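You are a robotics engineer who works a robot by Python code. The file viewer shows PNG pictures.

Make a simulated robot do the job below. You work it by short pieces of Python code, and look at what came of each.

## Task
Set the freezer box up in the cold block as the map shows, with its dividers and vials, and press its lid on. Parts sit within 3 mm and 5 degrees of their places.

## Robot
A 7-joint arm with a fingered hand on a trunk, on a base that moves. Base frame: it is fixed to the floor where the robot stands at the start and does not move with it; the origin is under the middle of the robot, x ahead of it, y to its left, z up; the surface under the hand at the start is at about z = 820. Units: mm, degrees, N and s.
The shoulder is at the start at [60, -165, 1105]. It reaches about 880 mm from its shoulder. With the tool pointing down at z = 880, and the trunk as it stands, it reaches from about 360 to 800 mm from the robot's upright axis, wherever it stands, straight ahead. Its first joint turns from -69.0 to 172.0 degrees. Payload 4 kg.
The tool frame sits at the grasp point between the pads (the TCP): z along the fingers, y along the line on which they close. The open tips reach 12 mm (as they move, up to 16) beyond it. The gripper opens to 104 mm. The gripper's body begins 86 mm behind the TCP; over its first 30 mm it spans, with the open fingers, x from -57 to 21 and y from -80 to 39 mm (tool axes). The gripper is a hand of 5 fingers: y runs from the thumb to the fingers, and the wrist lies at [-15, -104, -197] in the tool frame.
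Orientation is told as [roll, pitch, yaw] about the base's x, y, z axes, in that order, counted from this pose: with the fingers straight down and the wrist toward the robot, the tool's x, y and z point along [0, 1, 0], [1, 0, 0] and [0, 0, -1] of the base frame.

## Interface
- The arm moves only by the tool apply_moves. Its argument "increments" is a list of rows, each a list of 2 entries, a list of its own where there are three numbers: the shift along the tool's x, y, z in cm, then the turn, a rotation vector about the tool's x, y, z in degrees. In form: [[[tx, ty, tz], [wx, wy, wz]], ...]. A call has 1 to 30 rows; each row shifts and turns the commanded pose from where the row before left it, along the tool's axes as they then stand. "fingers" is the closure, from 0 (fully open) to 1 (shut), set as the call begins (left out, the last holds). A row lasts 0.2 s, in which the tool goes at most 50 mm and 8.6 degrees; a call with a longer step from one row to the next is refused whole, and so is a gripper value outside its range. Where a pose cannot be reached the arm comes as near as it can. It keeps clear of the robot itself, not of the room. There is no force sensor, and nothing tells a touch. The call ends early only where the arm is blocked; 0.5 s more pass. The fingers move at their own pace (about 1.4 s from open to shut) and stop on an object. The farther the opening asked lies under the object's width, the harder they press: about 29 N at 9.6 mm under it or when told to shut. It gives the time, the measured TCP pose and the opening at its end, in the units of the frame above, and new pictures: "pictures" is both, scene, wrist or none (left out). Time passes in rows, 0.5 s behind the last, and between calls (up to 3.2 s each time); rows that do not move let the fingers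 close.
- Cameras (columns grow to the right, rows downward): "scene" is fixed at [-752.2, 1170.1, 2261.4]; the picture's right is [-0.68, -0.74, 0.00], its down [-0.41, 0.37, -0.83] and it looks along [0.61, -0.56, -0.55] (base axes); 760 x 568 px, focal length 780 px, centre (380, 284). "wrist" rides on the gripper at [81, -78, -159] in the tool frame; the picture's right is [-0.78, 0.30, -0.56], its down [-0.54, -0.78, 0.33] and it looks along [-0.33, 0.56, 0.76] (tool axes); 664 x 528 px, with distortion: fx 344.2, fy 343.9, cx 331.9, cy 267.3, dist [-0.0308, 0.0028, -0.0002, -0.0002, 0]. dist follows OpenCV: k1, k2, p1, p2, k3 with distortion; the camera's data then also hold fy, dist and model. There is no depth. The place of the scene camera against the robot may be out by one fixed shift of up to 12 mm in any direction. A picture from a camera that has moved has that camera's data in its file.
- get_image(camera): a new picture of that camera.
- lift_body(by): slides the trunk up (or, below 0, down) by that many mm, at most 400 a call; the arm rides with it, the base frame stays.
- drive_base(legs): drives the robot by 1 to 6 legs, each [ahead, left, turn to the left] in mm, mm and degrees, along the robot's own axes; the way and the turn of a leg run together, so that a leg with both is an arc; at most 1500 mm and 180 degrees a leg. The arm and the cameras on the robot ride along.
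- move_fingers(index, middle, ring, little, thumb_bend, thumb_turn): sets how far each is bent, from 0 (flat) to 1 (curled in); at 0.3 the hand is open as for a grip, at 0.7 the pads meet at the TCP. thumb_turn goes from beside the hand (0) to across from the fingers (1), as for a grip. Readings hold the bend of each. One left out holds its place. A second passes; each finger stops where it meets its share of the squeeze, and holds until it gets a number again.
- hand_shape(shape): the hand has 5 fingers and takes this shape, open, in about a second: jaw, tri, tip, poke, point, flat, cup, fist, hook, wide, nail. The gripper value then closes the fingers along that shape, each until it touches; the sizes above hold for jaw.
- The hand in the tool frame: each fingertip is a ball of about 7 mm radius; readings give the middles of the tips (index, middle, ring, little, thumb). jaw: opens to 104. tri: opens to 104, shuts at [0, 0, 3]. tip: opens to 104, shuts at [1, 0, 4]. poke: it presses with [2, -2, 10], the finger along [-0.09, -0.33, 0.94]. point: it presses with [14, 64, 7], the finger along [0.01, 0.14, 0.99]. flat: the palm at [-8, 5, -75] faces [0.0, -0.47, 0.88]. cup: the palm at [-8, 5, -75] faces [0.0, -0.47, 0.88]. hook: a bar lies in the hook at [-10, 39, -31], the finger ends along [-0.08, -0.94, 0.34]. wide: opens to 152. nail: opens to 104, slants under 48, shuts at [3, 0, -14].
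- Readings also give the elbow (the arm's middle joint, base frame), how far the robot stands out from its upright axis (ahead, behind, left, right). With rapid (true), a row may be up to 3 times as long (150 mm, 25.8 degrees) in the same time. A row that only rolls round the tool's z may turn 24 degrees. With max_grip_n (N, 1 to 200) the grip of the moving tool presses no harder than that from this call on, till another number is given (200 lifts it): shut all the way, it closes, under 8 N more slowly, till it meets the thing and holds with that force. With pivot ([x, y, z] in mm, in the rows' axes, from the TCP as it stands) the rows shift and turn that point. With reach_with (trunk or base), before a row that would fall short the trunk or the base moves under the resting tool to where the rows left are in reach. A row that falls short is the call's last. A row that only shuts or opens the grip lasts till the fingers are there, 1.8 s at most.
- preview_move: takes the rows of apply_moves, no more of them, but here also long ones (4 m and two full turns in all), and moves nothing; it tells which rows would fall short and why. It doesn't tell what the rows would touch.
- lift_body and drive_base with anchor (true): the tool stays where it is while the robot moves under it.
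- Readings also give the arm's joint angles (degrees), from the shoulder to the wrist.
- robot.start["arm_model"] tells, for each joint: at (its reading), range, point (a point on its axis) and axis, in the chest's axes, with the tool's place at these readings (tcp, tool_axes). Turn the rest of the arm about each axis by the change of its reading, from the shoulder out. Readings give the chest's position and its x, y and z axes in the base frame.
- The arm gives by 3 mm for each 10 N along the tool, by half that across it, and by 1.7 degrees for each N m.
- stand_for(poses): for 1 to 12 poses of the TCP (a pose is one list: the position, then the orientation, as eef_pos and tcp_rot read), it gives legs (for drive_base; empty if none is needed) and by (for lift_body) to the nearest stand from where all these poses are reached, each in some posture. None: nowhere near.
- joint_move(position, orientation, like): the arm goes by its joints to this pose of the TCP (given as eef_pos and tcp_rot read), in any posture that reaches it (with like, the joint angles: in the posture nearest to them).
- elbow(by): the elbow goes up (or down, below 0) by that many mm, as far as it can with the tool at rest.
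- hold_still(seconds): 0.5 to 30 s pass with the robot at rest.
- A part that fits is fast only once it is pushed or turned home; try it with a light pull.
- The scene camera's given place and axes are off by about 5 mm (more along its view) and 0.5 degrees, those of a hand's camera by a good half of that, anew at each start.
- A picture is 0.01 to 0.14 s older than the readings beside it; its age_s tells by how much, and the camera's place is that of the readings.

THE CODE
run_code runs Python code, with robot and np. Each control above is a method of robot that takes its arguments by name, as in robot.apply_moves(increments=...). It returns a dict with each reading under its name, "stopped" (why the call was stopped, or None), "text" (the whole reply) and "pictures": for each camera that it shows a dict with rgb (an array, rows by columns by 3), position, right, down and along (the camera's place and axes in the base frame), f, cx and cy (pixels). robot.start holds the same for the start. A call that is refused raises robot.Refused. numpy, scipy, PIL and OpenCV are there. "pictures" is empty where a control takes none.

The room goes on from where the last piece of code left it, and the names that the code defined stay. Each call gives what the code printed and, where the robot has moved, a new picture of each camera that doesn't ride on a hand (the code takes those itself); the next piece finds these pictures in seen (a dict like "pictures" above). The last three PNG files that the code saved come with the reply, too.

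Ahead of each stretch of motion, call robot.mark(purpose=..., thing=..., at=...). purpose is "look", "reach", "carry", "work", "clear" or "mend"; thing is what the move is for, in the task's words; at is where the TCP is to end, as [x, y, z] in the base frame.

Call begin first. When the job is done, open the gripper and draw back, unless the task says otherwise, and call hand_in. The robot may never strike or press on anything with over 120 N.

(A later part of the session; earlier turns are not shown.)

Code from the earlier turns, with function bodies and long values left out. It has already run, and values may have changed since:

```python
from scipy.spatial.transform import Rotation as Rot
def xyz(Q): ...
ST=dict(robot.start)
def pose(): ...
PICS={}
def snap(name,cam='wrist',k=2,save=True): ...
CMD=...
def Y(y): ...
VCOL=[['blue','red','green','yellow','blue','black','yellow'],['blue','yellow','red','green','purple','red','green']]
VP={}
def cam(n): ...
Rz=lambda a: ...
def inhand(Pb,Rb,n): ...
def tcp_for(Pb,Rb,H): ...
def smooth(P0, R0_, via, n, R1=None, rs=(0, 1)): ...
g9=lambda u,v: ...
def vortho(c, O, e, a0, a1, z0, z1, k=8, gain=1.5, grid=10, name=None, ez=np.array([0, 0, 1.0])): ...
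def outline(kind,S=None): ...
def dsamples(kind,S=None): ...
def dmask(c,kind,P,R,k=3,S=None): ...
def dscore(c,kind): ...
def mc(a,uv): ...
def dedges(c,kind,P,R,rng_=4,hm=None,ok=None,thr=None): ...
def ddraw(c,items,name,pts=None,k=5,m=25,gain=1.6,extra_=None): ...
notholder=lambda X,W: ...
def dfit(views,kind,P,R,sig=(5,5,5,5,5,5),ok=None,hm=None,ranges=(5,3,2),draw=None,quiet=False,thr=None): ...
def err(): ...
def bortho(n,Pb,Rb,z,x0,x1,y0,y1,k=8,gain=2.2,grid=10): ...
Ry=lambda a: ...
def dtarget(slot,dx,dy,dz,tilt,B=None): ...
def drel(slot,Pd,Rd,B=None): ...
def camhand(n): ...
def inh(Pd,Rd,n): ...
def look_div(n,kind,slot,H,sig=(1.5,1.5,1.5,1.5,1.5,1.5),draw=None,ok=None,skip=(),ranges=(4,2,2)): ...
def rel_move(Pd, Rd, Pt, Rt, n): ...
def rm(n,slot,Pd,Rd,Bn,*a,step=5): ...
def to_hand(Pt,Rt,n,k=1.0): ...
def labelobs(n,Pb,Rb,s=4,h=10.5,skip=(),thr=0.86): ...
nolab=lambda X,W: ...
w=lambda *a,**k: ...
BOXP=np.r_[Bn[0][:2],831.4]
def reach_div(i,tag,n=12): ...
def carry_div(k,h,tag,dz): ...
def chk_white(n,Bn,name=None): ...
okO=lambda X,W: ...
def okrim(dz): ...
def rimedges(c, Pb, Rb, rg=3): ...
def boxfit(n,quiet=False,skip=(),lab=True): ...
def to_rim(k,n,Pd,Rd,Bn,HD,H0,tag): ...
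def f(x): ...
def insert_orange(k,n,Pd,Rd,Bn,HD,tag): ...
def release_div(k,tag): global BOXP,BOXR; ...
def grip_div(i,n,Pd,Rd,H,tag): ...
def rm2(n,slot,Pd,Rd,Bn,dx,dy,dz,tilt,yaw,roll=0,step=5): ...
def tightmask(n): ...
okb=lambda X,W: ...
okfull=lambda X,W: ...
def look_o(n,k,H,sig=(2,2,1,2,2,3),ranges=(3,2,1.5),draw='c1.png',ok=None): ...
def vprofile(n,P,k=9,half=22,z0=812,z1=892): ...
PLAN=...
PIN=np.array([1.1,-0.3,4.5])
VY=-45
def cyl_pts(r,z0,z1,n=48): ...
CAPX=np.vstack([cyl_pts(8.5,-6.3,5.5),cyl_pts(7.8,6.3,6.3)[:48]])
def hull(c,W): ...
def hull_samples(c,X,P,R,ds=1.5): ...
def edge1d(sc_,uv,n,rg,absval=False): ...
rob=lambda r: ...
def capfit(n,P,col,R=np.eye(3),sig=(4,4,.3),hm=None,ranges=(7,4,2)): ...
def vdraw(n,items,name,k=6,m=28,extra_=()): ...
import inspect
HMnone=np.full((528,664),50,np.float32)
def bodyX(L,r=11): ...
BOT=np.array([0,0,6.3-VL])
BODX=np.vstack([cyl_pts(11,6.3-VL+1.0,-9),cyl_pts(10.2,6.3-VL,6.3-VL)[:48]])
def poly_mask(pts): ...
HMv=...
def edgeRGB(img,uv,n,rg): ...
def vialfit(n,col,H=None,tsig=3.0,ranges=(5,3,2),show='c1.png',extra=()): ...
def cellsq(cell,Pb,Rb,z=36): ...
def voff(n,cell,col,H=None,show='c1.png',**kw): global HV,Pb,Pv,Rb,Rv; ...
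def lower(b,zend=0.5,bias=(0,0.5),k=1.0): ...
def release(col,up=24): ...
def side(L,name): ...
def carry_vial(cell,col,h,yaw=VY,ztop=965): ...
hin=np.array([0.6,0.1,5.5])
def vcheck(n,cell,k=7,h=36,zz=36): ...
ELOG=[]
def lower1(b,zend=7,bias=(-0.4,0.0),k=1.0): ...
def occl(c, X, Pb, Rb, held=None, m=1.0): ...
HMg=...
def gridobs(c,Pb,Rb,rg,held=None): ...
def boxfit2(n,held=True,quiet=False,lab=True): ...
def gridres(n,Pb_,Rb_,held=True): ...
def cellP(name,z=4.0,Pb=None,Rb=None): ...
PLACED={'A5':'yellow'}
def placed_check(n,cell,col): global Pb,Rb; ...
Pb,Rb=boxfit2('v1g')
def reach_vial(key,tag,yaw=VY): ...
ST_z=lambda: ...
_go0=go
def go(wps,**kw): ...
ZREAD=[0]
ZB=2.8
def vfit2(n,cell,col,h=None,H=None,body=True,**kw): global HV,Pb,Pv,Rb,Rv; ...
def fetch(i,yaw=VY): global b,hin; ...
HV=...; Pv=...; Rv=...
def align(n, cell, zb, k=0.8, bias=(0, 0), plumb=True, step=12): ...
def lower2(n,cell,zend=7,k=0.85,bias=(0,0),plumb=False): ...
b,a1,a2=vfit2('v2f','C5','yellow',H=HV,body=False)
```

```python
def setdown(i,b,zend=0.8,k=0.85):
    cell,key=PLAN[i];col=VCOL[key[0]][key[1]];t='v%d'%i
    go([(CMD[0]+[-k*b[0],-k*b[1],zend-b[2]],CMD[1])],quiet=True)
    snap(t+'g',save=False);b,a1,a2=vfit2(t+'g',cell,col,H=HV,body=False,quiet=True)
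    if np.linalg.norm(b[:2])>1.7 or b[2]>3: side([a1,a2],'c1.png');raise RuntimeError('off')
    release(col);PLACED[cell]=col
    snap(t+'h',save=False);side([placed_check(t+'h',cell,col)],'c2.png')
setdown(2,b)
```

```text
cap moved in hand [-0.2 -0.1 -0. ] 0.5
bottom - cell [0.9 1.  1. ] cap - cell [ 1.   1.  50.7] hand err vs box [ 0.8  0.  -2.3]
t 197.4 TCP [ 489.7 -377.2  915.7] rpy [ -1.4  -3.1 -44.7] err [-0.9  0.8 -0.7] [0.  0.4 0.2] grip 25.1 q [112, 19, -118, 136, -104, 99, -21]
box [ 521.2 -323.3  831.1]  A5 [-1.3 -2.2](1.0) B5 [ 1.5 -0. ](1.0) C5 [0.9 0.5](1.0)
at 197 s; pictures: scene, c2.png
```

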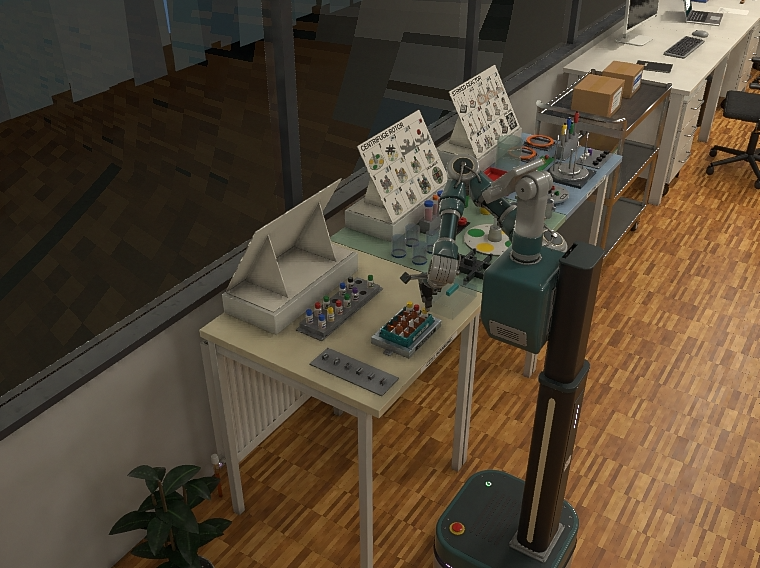

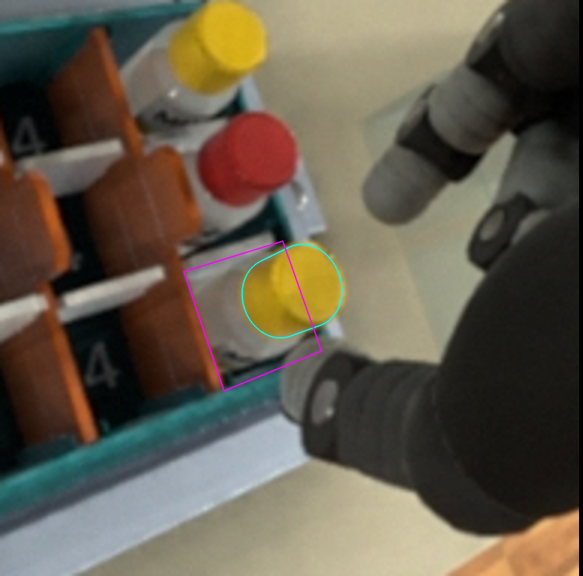

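```python
PIN=np.array([1.1,-0.8,5.5]);EBOX=np.array([0.3,0.0,0])
def release(col,up=24,f=0.765):
    T=CMD[0]+[0,0,up];robot.mark(purpose='clear',thing=col+' vial',at=xyz(T).tolist())
    go([(CMD[0]+[0,0,4],CMD[1]),(T,CMD[1],22)],fingers=f,pre=2)
def carry_vial(cell,col,h,yaw=VY,ztop=968):
    R=Y(yaw);T=cellP(cell)-R@[h[0],h[1],0]-EBOX*[1,1,0];P0=CMD[0].copy();T[2]=835.4+53+49.7+h[2]
    robot.mark(purpose='carry',thing=col+' vial',at=xyz(T-[0,0,52]).tolist())
    d=(T-P0)*[1,1,0];L_=np.linalg.norm(d);u_=d/L_
    w=[(P0+[0,0,8],CMD[1],49),(P0+[0,0,24],CMD[1],49),(P0+[0,0,50],CMD[1],49)]
    A=P0.copy();A[2]=ztop-11;w.append((A+u_*2,CMD[1],49))
    B=A+u_*2;m=(B+T)/2;m[2]=ztop+18;b1=B+u_*22;b1[2]=ztop+2;b2=T-u_*22;b2[2]=ztop+14;b3=T.copy();b3[2]=T[2]+22
    w+=smooth(B,CMD[1],[b1,m,b2,b3],int(L_/33+2),R,(0,0.9))+[(T,R,49)]
    go(w,astep=8.5)
def fetch(i,yaw=VY):
    global b,hin
    cell,key=PLAN[i];col=VCOL[key[0]][key[1]];t='v%d'%i
    hin,L_=reach_vial(key,t,yaw)
    carry_vial(cell,col,[hin[0]+0.3,np.clip(hin[1],-1,1)*0.3,hin[2]])
    snap(t+'d',save=False);b,a1,a2=vfit2(t+'d',cell,col,h=hin);side([L_[2],a1,a2],'c1.png');print('  tips',ST['fingertips'][0],ST['fingertips'][4])
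fetch(3)
```

```text
cap [0.1 1.1] 1.0 in hand [ 3.3 -5.4 28.2] ez -1.4
  cap [-0.1 -1.8] 1.0 in hand [1.  0.2 5.4] ez -1.4
t 202.5 TCP [ 790.4 -368.9  880.2] rpy [ -0.2   0.3 -45.1] err [ 0.1 -2.8 -1.4] [ 0.1  0.4 -0.1] grip 13.8 q [99, 12, -120, 72, -109, 77, -69]
  cap [ 1.1 -2.3] 0.52 in hand [-0.   2.3  5.2] ez -1.6
  tips [1.0, 14.4, 3.9] [0.3, -13.4, 3.1]
t 206.0 TCP [ 521.  -353.   940.8] rpy [ -0.1   0.3 -45.1] err [-0.4 -1.8 -2.5] [ 0.1  0.3 -0.1] grip 12.3 q [113, 20, -114, 130, -101, 97, -29]
box [ 520.  -322.4  831.7] [0.01, 0.04, 90.13] A1A2B1C1C2 x+in 14 grid edges, cost 6.0
vial in hand [0.8 2.4 5.2] tilt(u,v of axis) [ 1.  -2.5] n 38 48 cost 8.3
bottom - cell [ 1.2 -1.2 48.9] cap - cell [ 2.1 -3.4 98.5] hand err vs box [ 0.7 -2.3 -4.2]
  tips [1.0, 14.4, 3.9] [0.3, -13.4, 3.1]
at 206 s; pictures: scene, c1.png
```

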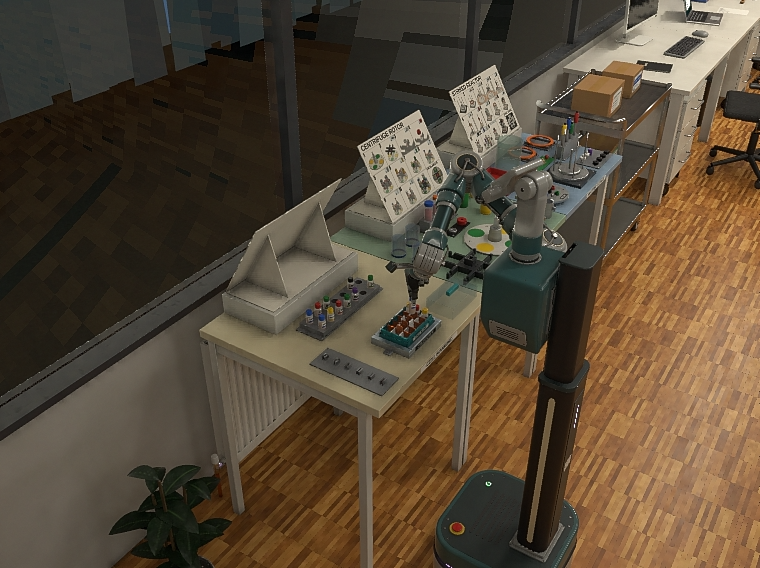

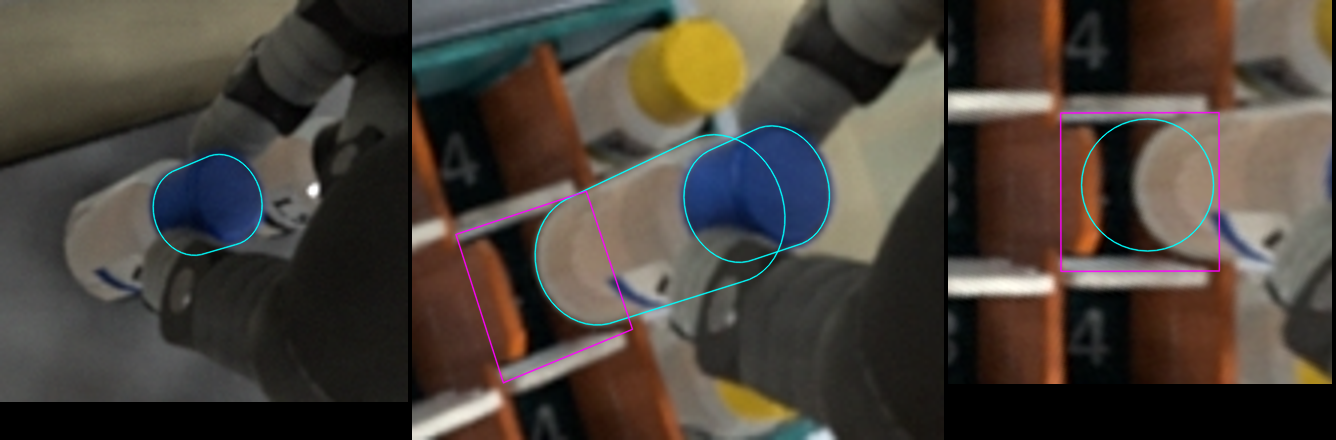

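```python
BF={}
def boxof(n,placed):
    global PLACED
    if n not in BF:
        keep=PLACED;PLACED=placed;BF[n]=boxfit2(n,not n.endswith('h') and n!='v0g',quiet=True);PLACED=keep
    return BF[n]
def tri_caps(verbose=False,z0=51.0):
    obs={}
    for i,(cell,key) in enumerate(PLAN):
        for s in 'defgh':
            n='v%d%s'%(i,s)
            if n not in PICS: continue
            done=s=='h' or n=='v0g';pl={c_:VCOL[k_[0]][k_[1]] for c_,k_ in PLAN[:i+done]}
            if not pl: continue
            Pb,Rb=boxof(n,pl)
            for c_,col in pl.items():
                C=cellP(c_,4+z0,Pb,Rb);Pq,fr=capfit(n,C,col,hm=HMnone if (done and c_==cell) else HMg,sig=(3,3,.02),ranges=(5,3,2))
                if Pq is None or fr<0.9: continue
                w=cam(n)['position']-Pq;obs.setdefault(c_,[]).append((n,(Pq-C)[:2],w[:2]/w[2]))
    for c_,O in obs.items():
        A_=np.vstack([np.c_[np.eye(2),-o[2]] for o in O]);y=np.concatenate([o[1] for o in O]);x=np.linalg.lstsq(np.vstack([A_,[0,0,.05]]),np.r_[y,0],rcond=None)[0]
        print(c_,len(O),'uv',x[:2],'z',round(z0+x[2],1),'rms',round(np.std(A_@x-y),2),'at z0',y.reshape(-1,2).mean(0))
        if verbose:
            for o in O: print('   ',o[0],np.round(o[1],2).tolist(),np.round(o[2],2).tolist())
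tri_caps(True)
```

```text
A5 9 uv [-1.9 -1.2] z 51.4 rms 0.1 at z0 [-1.8 -1.4]
    v0g [-1.82, -1.2] [-0.0, 0.59]
    v1d [-1.74, -1.44] [-0.12, 0.54]
    v1e [-1.83, -1.46] [-0.12, 0.53]
    v1h [-1.85, -1.43] [-0.14, 0.59]
    v2d [-1.86, -1.23] [-0.26, 0.51]
    v2e [-1.78, -1.54] [-0.33, 0.65]
    v2f [-1.81, -1.7] [-0.39, 0.78]
    v2g [-1.79, -1.5] [-0.39, 0.8]
    v2h [-1.79, -1.45] [-0.34, 0.68]
B5 5 uv [1.1 1. ] z 51.4 rms 0.06 at z0 [1.2 0.7]
    v1h [1.21, 0.75] [0.0, 0.58]
    v2d [1.08, 0.77] [-0.14, 0.5]
    v2e [1.19, 0.65] [-0.2, 0.64]
    v2f [1.22, 0.56] [-0.23, 0.76]
    v2h [1.24, 0.76] [-0.2, 0.67]
C5 1 uv [0.8 1.3] z 51.0 rms 0.0 at z0 [0.8 1.3]
    v2h [0.83, 1.26] [-0.04, 0.67]
at 206 s; pictures: none, as the robot has not moved
```

```python
VL=57.8;BOT=np.array([0,0,6.3-VL]);BODX=np.vstack([cyl_pts(11,6.3-VL+1.0,-9),cyl_pts(10.2,6.3-VL,6.3-VL)[:48]]);PIN=np.array([1.1,0.8,5.5])
b,a1,a2=vfit2('v3d','B4','blue',H=HV);b,a1,a2=vfit2('v3d','B4','blue',H=HV)
go([align('v3d','B4',47.5,k=0.8)])
snap('v3e',save=False);b,a1,a2=vfit2('v3e','B4','blue',H=HV);side([a1,a2],'c1.png')
```

```text
box [ 520.  -322.4  831.7] [0.01, 0.04, 90.13] A1A2B1C1C2 x+in 14 grid edges, cost 6.0
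vial in hand [0.8 2.4 5.1] tilt(u,v of axis) [ 1.  -1.4] n 38 48 cost 7.9
bottom - cell [ 1.2 -2.1 47.1] cap - cell [ 2.1 -3.4 98.6] hand err vs box [ 0.7 -2.3 -4.2]
box [ 520.  -322.4  831.7] [0.01, 0.04, 90.13] A1A2B1C1C2 x+in 14 grid edges, cost 6.0
vial in hand [0.8 2.3 5. ] tilt(u,v of axis) [ 1.  -1.4] n 38 48 cost 7.7
bottom - cell [ 1.1 -2.1 47.1] cap - cell [ 2.1 -3.3 98.6] hand err vs box [ 0.7 -2.3 -4.2]
t 206.6 TCP [ 519.8 -348.4  940.5] rpy [ -0.5  -1.4 -45.1] err [ 0.3 -0.3 -3.1] [ 0.   0.4 -0.1] grip 12.3 q [113, 18, -114, 129, -100, 98, -28]
box [ 522.6 -323.8  831.6] [-0.01, 0.05, 90.18] A1A2B1C1C2 x+in 14 grid edges, cost 5.3
vial in hand [0.9 2.3 4.9] tilt(u,v of axis) [ 0.3 -0.1] n 37 49 cost 10.5
bottom - cell [-0.   1.2 47.8] cap - cell [ 0.2  1.2 99.3] hand err vs box [ 0.6 -0.8 -4. ]
at 207 s; pictures: scene, c1.png
```

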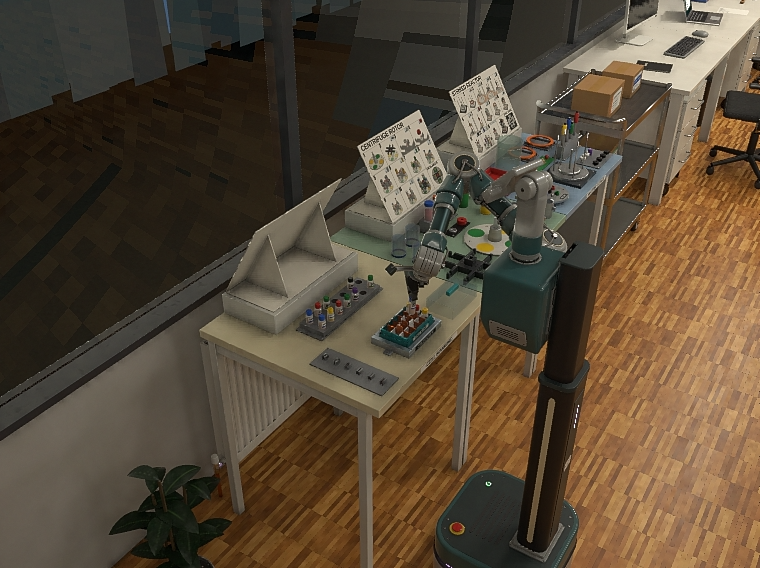

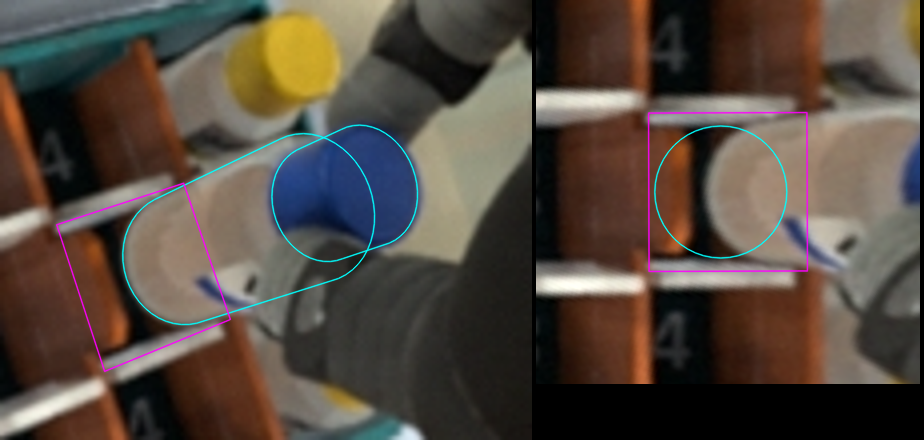

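```python
def insert(i,n,k=0.9,bias=(0.2,0),plumb=False,zend=1.0):
    cell,key=PLAN[i];col=VCOL[key[0]][key[1]];t='v%d'%i
    lower2(n,cell,k=k,bias=bias,plumb=plumb)
    snap(t+'f',save=False);b,a1,a2=vfit2(t+'f',cell,col,H=HV,body=False,quiet=True);side([a1,a2],'c1.png')
    Ph,Rh=camhand(t+'f');mv=np.linalg.norm(Rh.T@(Pv-Ph)-HV[0])
    assert mv<1.2 and np.linalg.norm(b[:2])<3.5 and b[2]<11,(mv,b)
    setdown(i,b,zend,k=0.6)
def placed_check(n,cell,col):
    global Pb,Rb
    Pb,Rb=boxfit2(n,False,quiet=True);s=''
    for k_,c_ in PLACED.items():
        Pq,fr=capfit(n,cellP(k_,4+VL-6.3,Pb,Rb),c_,hm=HMnone if k_==cell else HMg,sig=(3,3,.05),ranges=(5,3,2))
        if Pq is not None and fr>0.6: s+=' %s %s'%(k_,(Pq-cellP(k_,4,Pb,Rb))[:2])
        if k_==cell: a=vdraw(n,[(CAPX,Pq,np.eye(3))],None,k=3,m=70,extra_=[cellsq(cell,Pb,Rb)])
    print('box',Pb,s);return a
def setdown(i,b,zend=0.8,k=0.85):
    cell,key=PLAN[i];col=VCOL[key[0]][key[1]];t='v%d'%i
    go([(CMD[0]+[-k*b[0],-k*b[1],zend-b[2]],CMD[1])],quiet=True)
    snap(t+'g',save=False);b,a1,a2=vfit2(t+'g',cell,col,H=HV,body=False,quiet=True)
    if np.linalg.norm(b[:2])>1.7 or b[2]>3: side([a1,a2],'c1.png');raise RuntimeError('off')
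    release(col);PLACED[cell]=col
    snap(t+'h',save=False);side([a1,placed_check(t+'h',cell,col)],'c1.png')
insert(3,'v3e',k=1.0,bias=(0.3,-0.2),zend=1.3)
```

```text
t 208.0 TCP [ 519.  -350.1  901. ] rpy [ -0.4  -1.4 -45.1] err [-0.7 -0.5 -1.8] [ 0.1  0.3 -0.1] grip 12.3 q [108, 17, -118, 128, -106, 97, -24]
cap moved in hand [-0.1 -0.3 -0. ] 0.52
bottom - cell [-0.3  0.7  8.8] cap - cell [ 0.   0.6 60.3] hand err vs box [ 0.4 -0.1 -2.2]
cap moved in hand [-0.1 -0.2 -0. ] 0.52
bottom - cell [-0.3 -0.7  1.7] cap - cell [-0.  -0.8 53.2] hand err vs box [ 0.1 -0.9 -1.8]
t 210.6 TCP [ 520.  -353.   916.7] rpy [ -0.4  -1.3 -45. ] err [ 0.1 -3.  -2.6] [ 0.2  0.4 -0. ] grip 23.6 q [110, 18, -116, 129, -104, 97, -26]
box [ 520.9 -322.7  832. ]  B4 [0.7 0.3]
at 211 s; pictures: scene, c1.png
```

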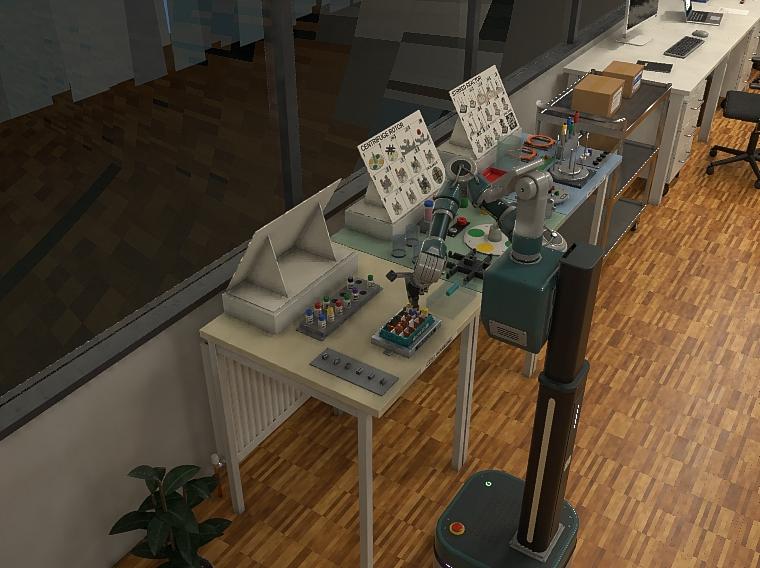

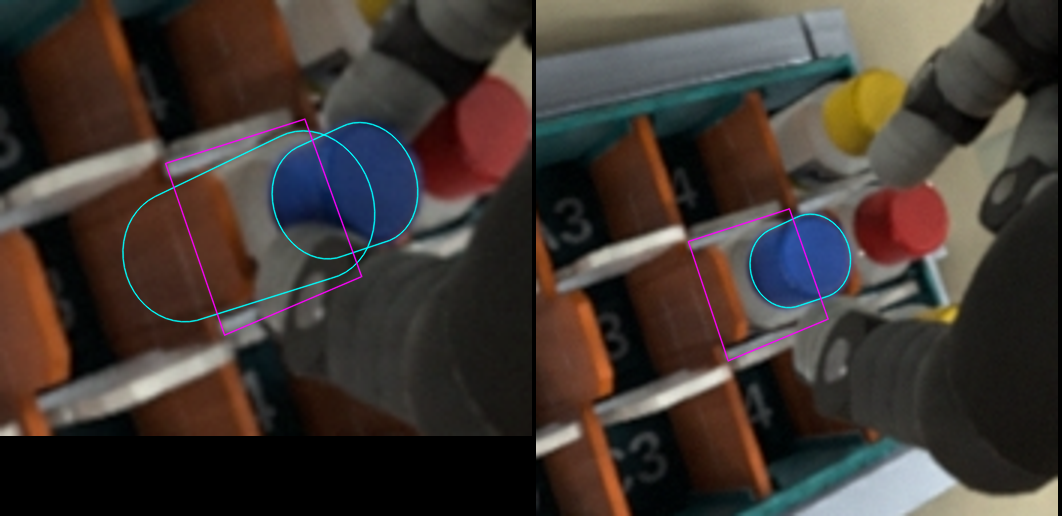

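```python
exec(inspect.getsource(carry_vial).replace('835.4+53+49.7','835.4+54+51.5'))
def fetch(i,yaw=VY):
    global b,hin,EBOX
    cell,key=PLAN[i];col=VCOL[key[0]][key[1]];t='v%d'%i
    EBOX=np.array([0.4,-1.3 if VP[key][1]>cellP(cell)[1]-25 else 0.3,0])
    hin,L_=reach_vial(key,t,yaw)
    carry_vial(cell,col,[hin[0]+0.5,np.clip(hin[1],-1,2)*0.6,hin[2]])
    snap(t+'d',save=False);b,a1,a2=vfit2(t+'d',cell,col,h=hin);Pv_=vialfit(t+'d',col,HV,show=None);side([L_[2],a1,a2],'c1.png');print('  tips',ST['fingertips'][0],ST['fingertips'][4])
fetch(4)
```

```text
cap [-1.1 -1.6] 1.0 in hand [ 3.1 -0.  26.1] ez -3.5
  cap [-0.6 -1.3] 0.92 in hand [ 0.8 -0.2  5.7] ez -3.4
t 215.0 TCP [ 741.1 -455.9  879.8] rpy [  0.    0.1 -45.1] err [-0.7 -1.7 -3.7] [ 0.1  0.1 -0.1] grip 11.1 q [104, 28, -123, 91, -115, 76, -65]
  cap [-0.9 -2. ] 0.55 in hand [0.  1.5 5.3] ez -3.5
  tips [1.0, 13.3, 4.6] [-0.3, -13.7, 2.0]
t 218.6 TCP [ 491.2 -355.4  946.1] rpy [  0.1   0.  -45.1] err [-0.7 -4.1 -0.1] [ 0.1 -0.1 -0.1] grip 11.5 q [116, 18, -114, 134, -97, 96, -23]
box [ 521.2 -322.5  830.8] [0.08, 0.05, 90.23] A1B1C1C2 x+in x-out y-out 15 grid edges, cost 7.2
vial in hand [0.4 1.8 5.3] tilt(u,v of axis) [ 0.8 -0.9] n 41 49 cost 13.5
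bottom - cell [ 0.3 -2.6 52.8] cap - cell [  1.   -3.4 104.2] hand err vs box [ 1.  -2.5 -1.2]
vial in hand [0.4 1.8 5.3] tilt(u,v of axis) [ 0.8 -0.9] n 41 49 cost 13.3
  tips [1.0, 13.3, 4.6] [-0.3, -13.7, 2.0]
at 219 s; pictures: scene, c1.png
```

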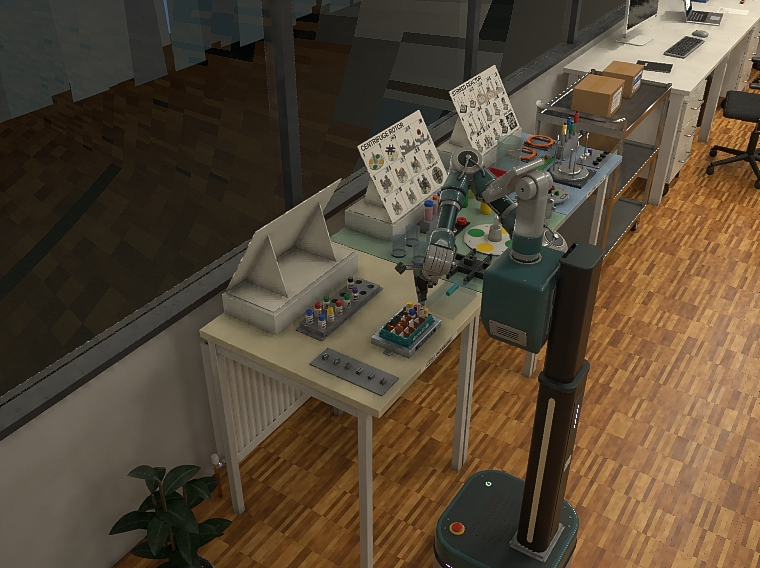

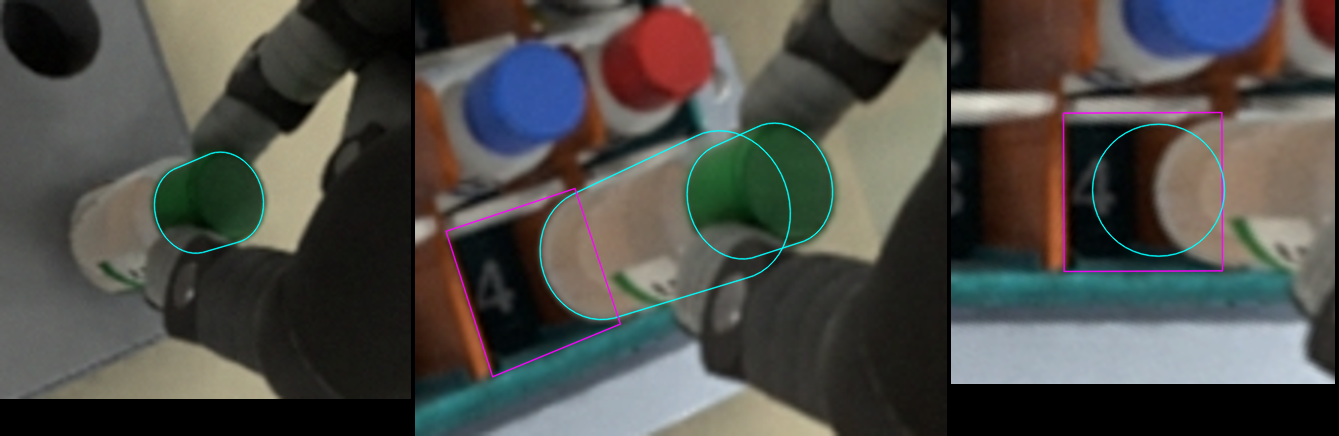

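```python
ESS=np.array([0.2,-0.4])
def approach(i,zb=38.5,w=0.6):
    global b
    cell,key=PLAN[i];col=VCOL[key[0]][key[1]];t='v%d'%i;e=ELOG[-1][3][:2]
    go([align(t+'d',cell,zb,k=1.0,bias=-(ESS-e)*w,plumb=np.degrees(np.linalg.norm(Rv[:2,2]))>0.9,step=9)],quiet=True)
    snap(t+'e',save=False);b,a1,a2=vfit2(t+'e',cell,col,H=HV,quiet=True);side([a1,a2],'c2.png')
    return b
def place(i,zb=38.5,zend=1.0,w=0.6):
    b=approach(i,zb,w);e=ELOG[-1][3][:2]
    assert np.abs(b[:2]).max()<2.0 and np.degrees(np.linalg.norm(Rv[:2,2]))<2,b
    insert(i,'v%de'%i,k=0.9,bias=-(ESS-e)*0.5,zend=zend)
place(4,w=0.7)
```

```text
vial in hand [0.4 1.9 5.3] tilt(u,v of axis) [ 0.3 -0.1] n 41 49 cost 9.7
bottom - cell [ 0.2 -1.6 37.4] cap - cell [ 0.5 -1.7 88.9] hand err vs box [ 0.9 -2.6 -2.3]
t 220.7 TCP [ 491.5 -350.4  899.6] rpy [ -0.4  -0.9 -45. ] err [ 0.1 -1.5 -1.9] [-0.   0.4 -0. ] grip 11.5 q [110, 14, -119, 133, -104, 96, -19]
cap moved in hand [-0.2 -0.3 -0. ] 0.53
bottom - cell [-0.1 -0.5  7.8] cap - cell [ 0.2 -0.6 59.3] hand err vs box [ 0.7 -1.8 -1.5]
cap moved in hand [-0.3 -0.5 -0. ] 0.53
bottom - cell [-0.1  0.4  0.5] cap - cell [ 0.2  0.3 52. ] hand err vs box [ 0.9 -1.4 -2. ]
t 223.4 TCP [ 492.  -349.4  917. ] rpy [ -0.3  -1.  -45. ] err [ 0.5 -0.8 -1.7] [-0.   0.3 -0. ] grip 22.3 q [112, 15, -117, 133, -101, 96, -20]
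box [ 521.7 -322.3  830.9]  A5 [-2.  -1.1] B4 [0.5 0.2] C4 [0.7 1.9]
at 223 s; pictures: scene, c2.png, c1.png
```

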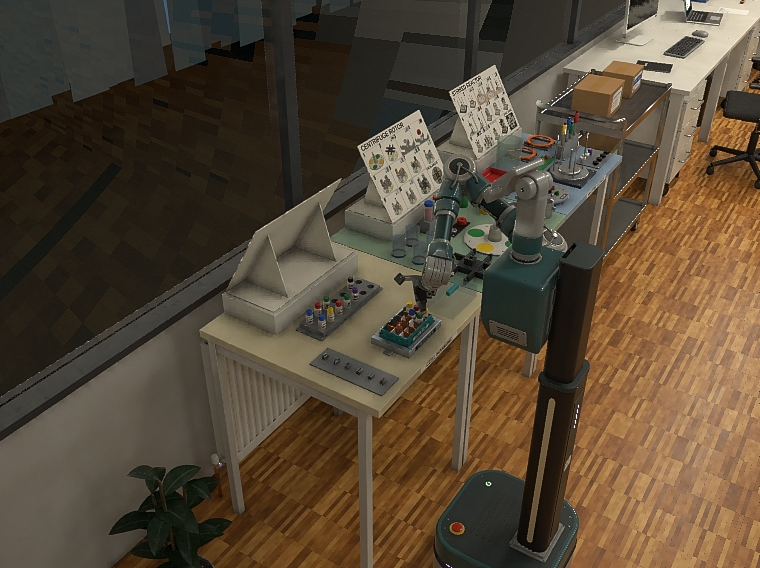

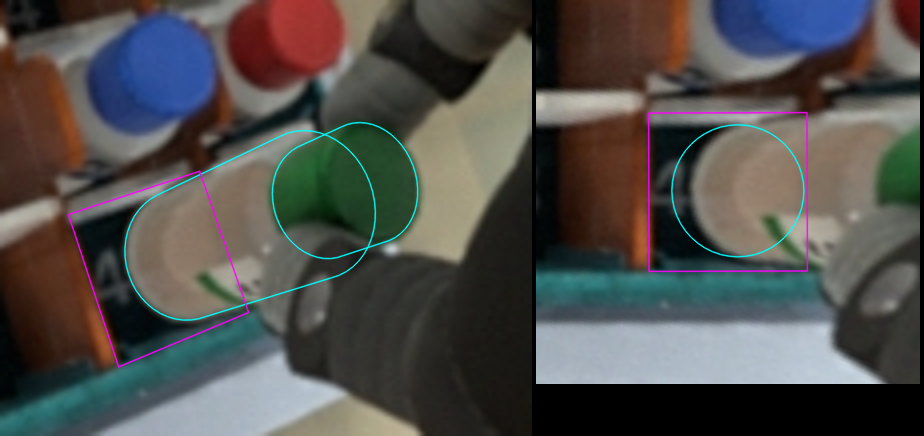

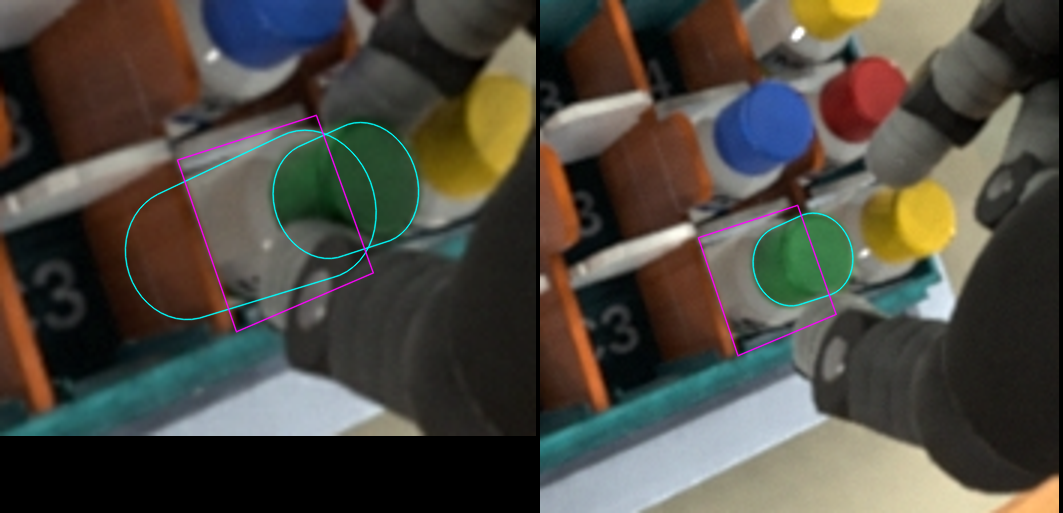

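```python
AIM=np.array([-0.5,-0.8,0])
def setdown(i,b,zend=0.8,k=0.85):
    cell,key=PLAN[i];col=VCOL[key[0]][key[1]];t='v%d'%i;b=b-AIM
    go([(CMD[0]+[-k*b[0],-k*b[1],zend-b[2]],CMD[1])],quiet=True)
    snap(t+'g',save=False);b,a1,a2=vfit2(t+'g',cell,col,H=HV,body=False,quiet=True)
    if np.linalg.norm((b-AIM)[:2])>1.7 or b[2]>3: side([a1,a2],'c1.png');raise RuntimeError('off')
    release(col);PLACED[cell]=col
    snap(t+'h',save=False);side([a1,placed_check(t+'h',cell,col)],'c1.png')
PIN=np.array([1.1,1.2,5.5]);ESS=np.array([0.4,-0.7])
fetch(5)
```

```text
cap [-1.2 -1. ] 1.0 in hand [ 1.1  1.5 26.6] ez -2.8
  cap [ 0.2 -1.6] 1.0 in hand [0.6 1.8 6.2] ez -2.1
t 228.6 TCP [ 741.5 -192.8  879.9] rpy [ -0.1   0.2 -44.9] err [-0.2 -1.3 -2.8] [0.1 0.2 0.1] grip 12.7 q [87, -8, -100, 59, -122, 95, -67]
  cap [-1.   0.5] 0.67 in hand [ 1.4 -0.5  5.5] ez -2.4
  tips [1.8, 11.9, 4.8] [1.1, -16.2, 2.5]
t 231.9 TCP [ 548.2 -324.3  943.4] rpy [ -0.    0.2 -45. ] err [-1.2 -1.7 -3. ] [0.1 0.1 0. ] grip 12.7 q [113, 16, -113, 122, -100, 96, -32]
box [ 522.2 -321.4  831. ] [-0.05, 0.01, 90.14] A1B1C1 x+in y+out 9 grid edges, cost 5.1
vial in hand [2.  0.1 5.4] tilt(u,v of axis) [ 0.3 -0.8] n 47 50 cost 10.1
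bottom - cell [-0.9  0.2 50.8] cap - cell [ -0.6  -0.5 102.3] hand err vs box [-0.6 -1.5 -3.3]
vial in hand [2.  0.1 5.3] tilt(u,v of axis) [ 0.3 -0.8] n 47 50 cost 10.0
  tips [0.2, 13.2, 4.4] [1.2, -16.1, 2.7]
at 232 s; pictures: scene, c1.png
```

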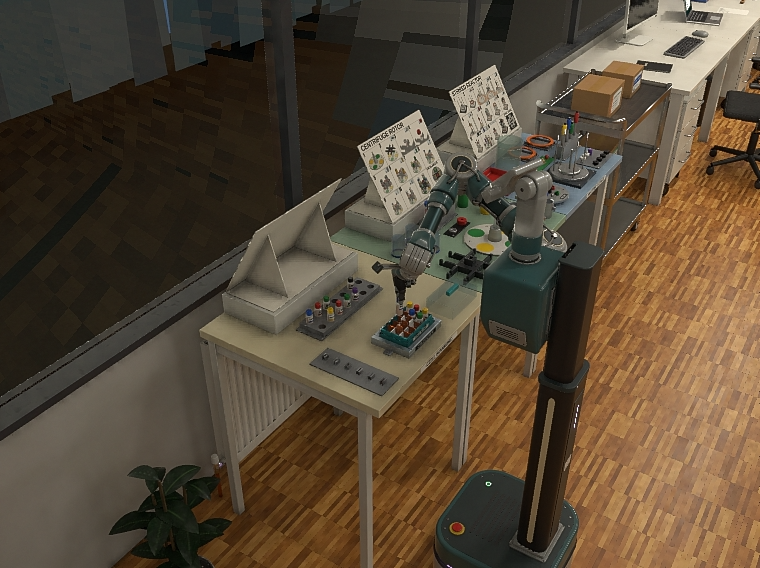

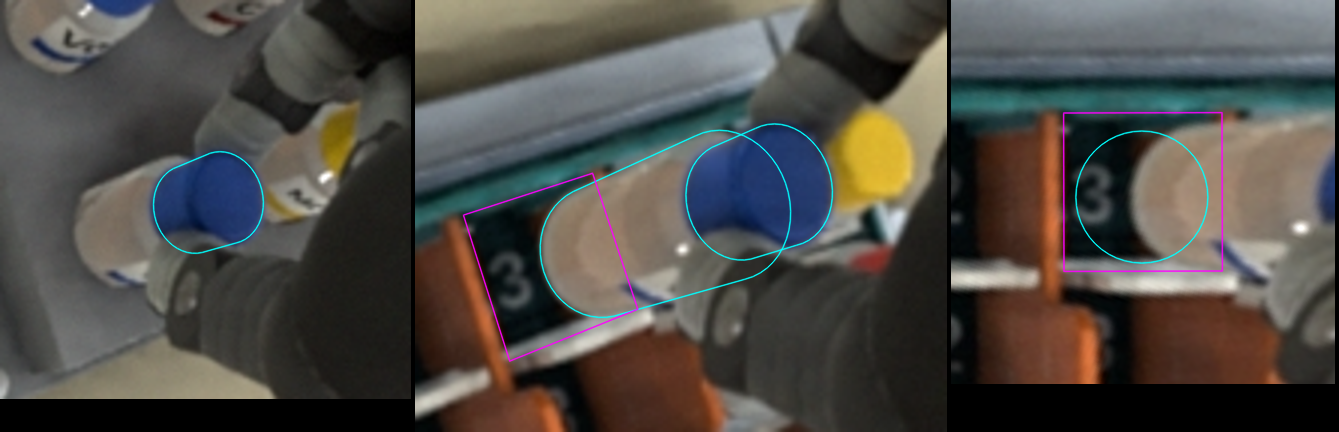

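```python
place(5,zb=37.5,w=0.3,zend=1.2)
```

```text
vial in hand [ 2.1 -0.4  5.2] tilt(u,v of axis) [-0.6  0.5] n 46 50 cost 15.8
bottom - cell [ 0.6 -0.8 39.3] cap - cell [-0.  -0.4 90.8] hand err vs box [-0.3 -1.3 -1.8]
t 233.8 TCP [ 549.2 -322.8  898.4] rpy [ -0.1   0.2 -44.9] err [ 0.1 -0.2 -2.5] [0.1 0.2 0.1] grip 13.5 q [108, 14, -117, 120, -105, 94, -29]
cap moved in hand [-0.8  0.7 -0. ] 0.59
bottom - cell [ 1.1 -0.4  6.2] cap - cell [ 0.5  0.  57.7] hand err vs box [ 1.2 -0.3 -2.6]
cap moved in hand [-0.9  0.7 -0. ] 0.58
bottom - cell [-0.1 -0.5  0.5] cap - cell [-0.7 -0.1 51.9] hand err vs box [ 1.  -0.1 -3.4]
t 236.5 TCP [ 547.8 -322.9  917. ] rpy [ -0.    0.2 -44.9] err [-0.3 -0.  -2.9] [0.1 0.1 0.1] grip 22.5 q [110, 15, -116, 121, -103, 95, -30]
box [ 521.7 -322.5  830.6]  A3 [-0.2 -0.4]
at 236 s; pictures: scene, c2.png, c1.png
```

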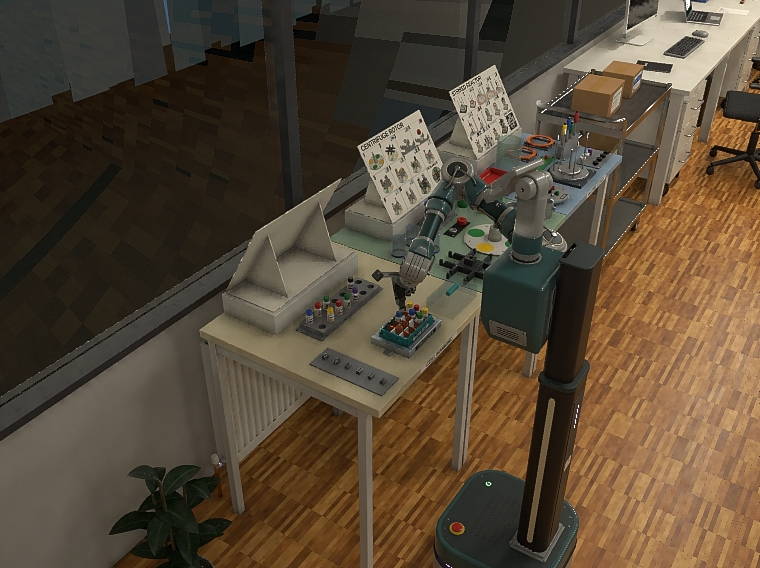

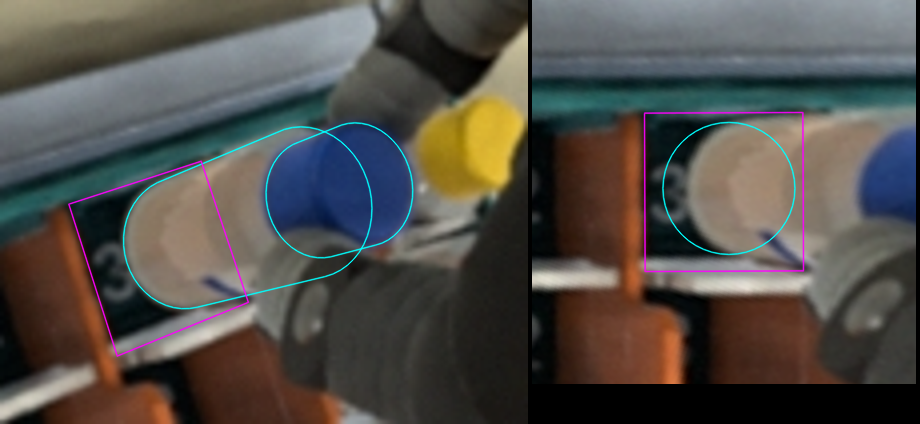

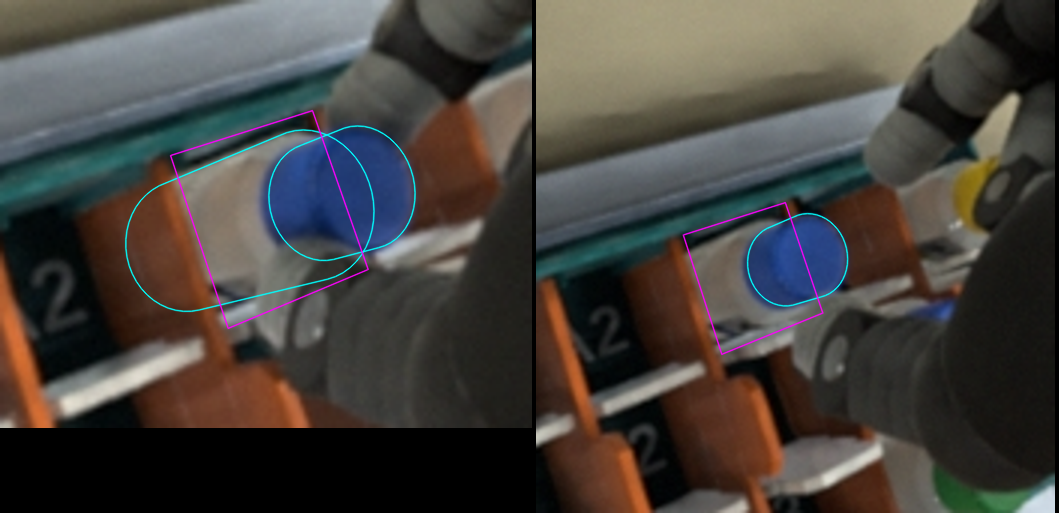

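```python
fetch(6)
```

```text
cap [-1.5  0.8] 1.0 in hand [ 2.4  1.8 26. ] ez -3.3
  cap [-0.1 -1.6] 1.0 in hand [1.9 1.6 5. ] ez -3.9
t 241.2 TCP [ 740.6 -237.2  881.1] rpy [  0.    0.2 -44.8] err [-2.4 -2.9 -2.9] [0.1 0.1 0.2] grip 13.0 q [94, -1, -109, 68, -113, 90, -62]
  cap [0.3 1.3] 0.58 in hand [2.2 0.2 5.5] ez -3.7
  tips [1.2, 11.9, 4.3] [-0.1, -14.4, 3.0]
t 244.5 TCP [ 517.9 -324.8  945.6] rpy [  0.    0.2 -44.8] err [-1.8 -1.9 -0.8] [0.1 0.1 0.2] grip 12.9 q [114, 15, -112, 127, -98, 97, -27]
box [ 522.  -322.2  831.2] [-0.0, 0.04, 90.3] A1B1C1 x+in y-out 10 grid edges, cost 7.4
vial in hand [2.7 0.2 5.6] tilt(u,v of axis) [0.4 0.3] n 43 50 cost 14.1
bottom - cell [-1.6 -0.9 51.4] cap - cell [ -1.3  -0.6 102.9] hand err vs box [-1.  -1.8 -2.6]
vial in hand [2.7 0.2 5.5] tilt(u,v of axis) [0.4 0.4] n 43 50 cost 14.1
  tips [1.2, 11.9, 4.3] [-0.1, -14.4, 3.0]
at 245 s; pictures: scene, c1.png
```

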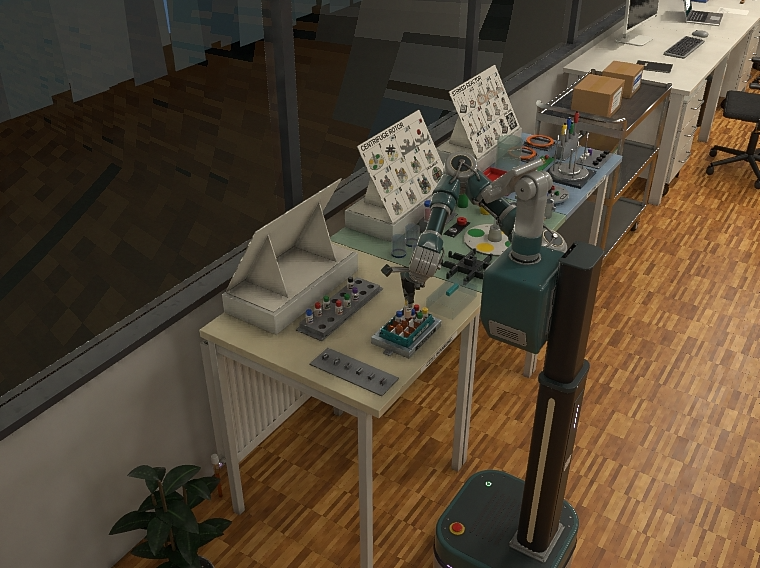

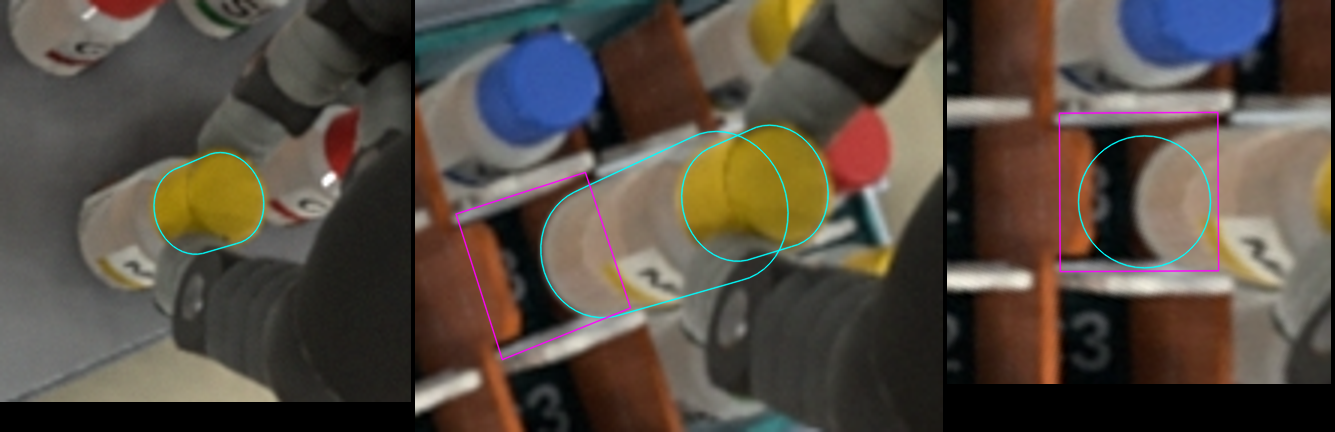

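```python
place(6,zb=47,w=0.35,zend=1.4)
```

```text
vial in hand [2.7 0.4 5.5] tilt(u,v of axis) [0.7 0.1] n 44 50 cost 19.2
bottom - cell [ 0.6 -0.3 47.6] cap - cell [ 1.1 -0.3 99.1] hand err vs box [ 0.2 -1.9 -2.1]
t 246.5 TCP [ 520.8 -323.6  900.4] rpy [  0.    0.2 -44.8] err [ 0.5 -0.9 -1.1] [0.1 0.1 0.2] grip 11.6 q [108, 13, -117, 125, -104, 95, -24]
cap moved in hand [ 0.7 -0.2 -0. ] 0.56
bottom - cell [0.6 1.1 6.9] cap - cell [ 1.1  1.2 58.4] hand err vs box [ 0.3 -0.8 -2.2]
cap moved in hand [ 0.7 -0.5 -0. ] 0.56
bottom - cell [-0.1  0.7  1.6] cap - cell [ 0.4  0.8 53.1] hand err vs box [ 0.6 -0.3 -2. ]
t 249.1 TCP [ 519.2 -323.2  916.3] rpy [  0.    0.2 -44.8] err [-0.4  0.6 -3.7] [0.1 0.1 0.2] grip 22.7 q [110, 14, -115, 126, -101, 96, -25]
box [ 522.1 -322.4  830.9]  A3 [-0.9  0.2] B3 [0.4 0.8]
at 249 s; pictures: scene, c2.png, c1.png
```

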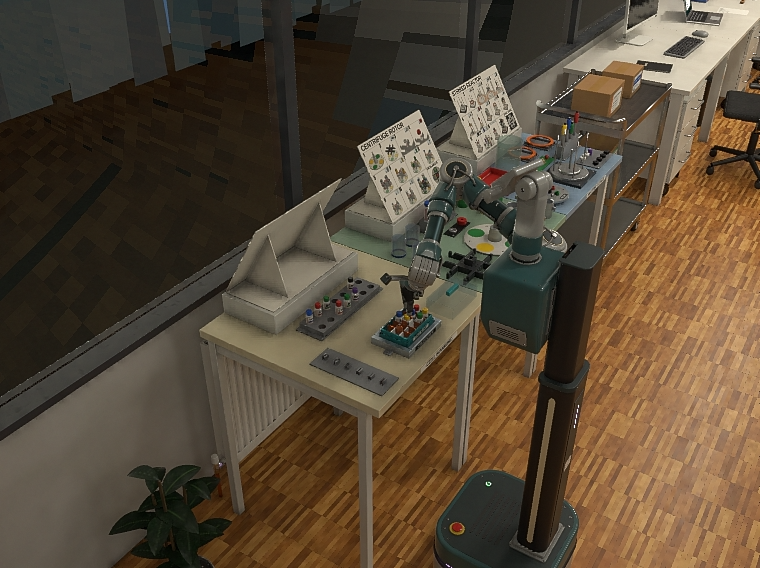

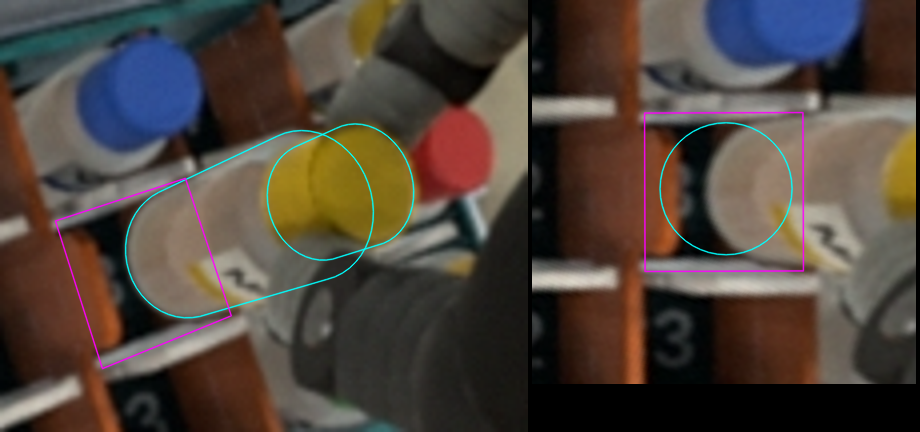

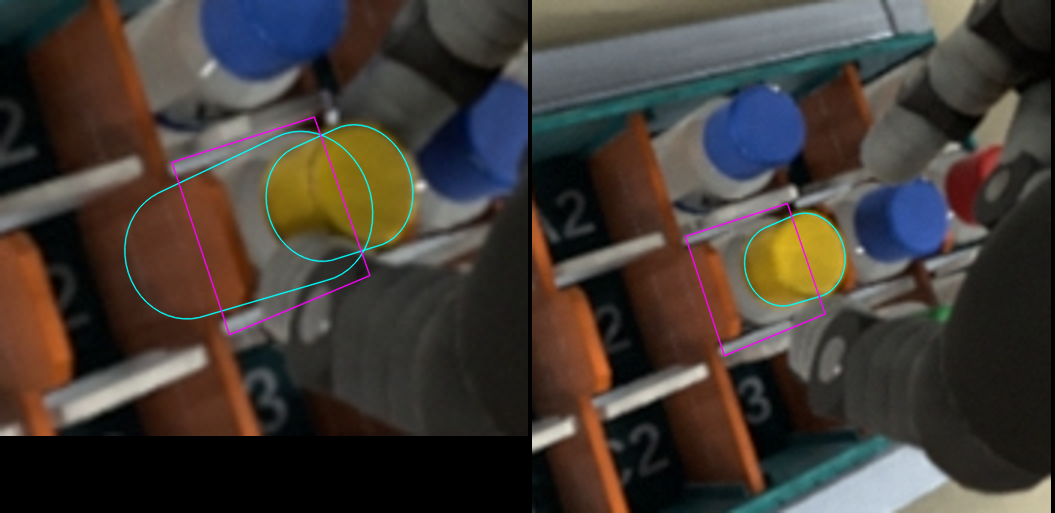

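```python
AIM=np.array([-0.3,-0.4,0])
def fetch(i,yaw=VY):
    global b,hin,EBOX
    cell,key=PLAN[i];col=VCOL[key[0]][key[1]];t='v%d'%i
    EBOX=np.array([-0.1,-1.2,0])
    hin,L_=reach_vial(key,t,yaw)
    carry_vial(cell,col,[hin[0]+0.5,np.clip(hin[1],-1,2)*0.8,hin[2]])
    snap(t+'d',save=False);b,a1,a2=vfit2(t+'d',cell,col,h=hin);side([L_[2],a1,a2],'c1.png');print('  tips',ST['fingertips'][0],ST['fingertips'][4])
fetch(7)
```

```text
cap [-0.6 -0.3] 1.0 in hand [ 1.  -1.6 26.8] ez -2.7
  cap [ 0.1 -1.1] 1.0 in hand [1.5 1.3 5. ] ez -3.2
t 253.7 TCP [ 740.8 -279.4  879.6] rpy [  0.    0.2 -44.8] err [ 0.1 -1.7 -3.6] [0.1 0.1 0.2] grip 10.9 q [100, 3, -118, 75, -107, 83, -60]
  cap [-0.4  1. ] 0.58 in hand [0.9 0.2 5. ] ez -3.4
  tips [0.9, 12.3, 4.0] [-0.2, -15.3, 2.4]
t 256.6 TCP [ 548.7 -296.5  942.6] rpy [ -0.    0.2 -44.9] err [-1.2 -3.2 -3.3] [0.1 0.1 0.1] grip 10.3 q [112, 11, -112, 118, -98, 96, -31]
box [ 520.4 -323.2  831.6] [0.02, -0.02, 90.17]  x+in y+out 7 grid edges, cost 3.3
vial in hand [1.3 0.1 5.1] tilt(u,v of axis) [-0.6  0.6] n 46 49 cost 12.2
bottom - cell [ 0.7 -2.4 49.3] cap - cell [  0.1  -1.8 100.8] hand err vs box [ 0.  -3.  -4.6]
  tips [0.9, 12.3, 4.0] [-0.2, -15.3, 2.4]
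at 257 s; pictures: scene, c1.png
```

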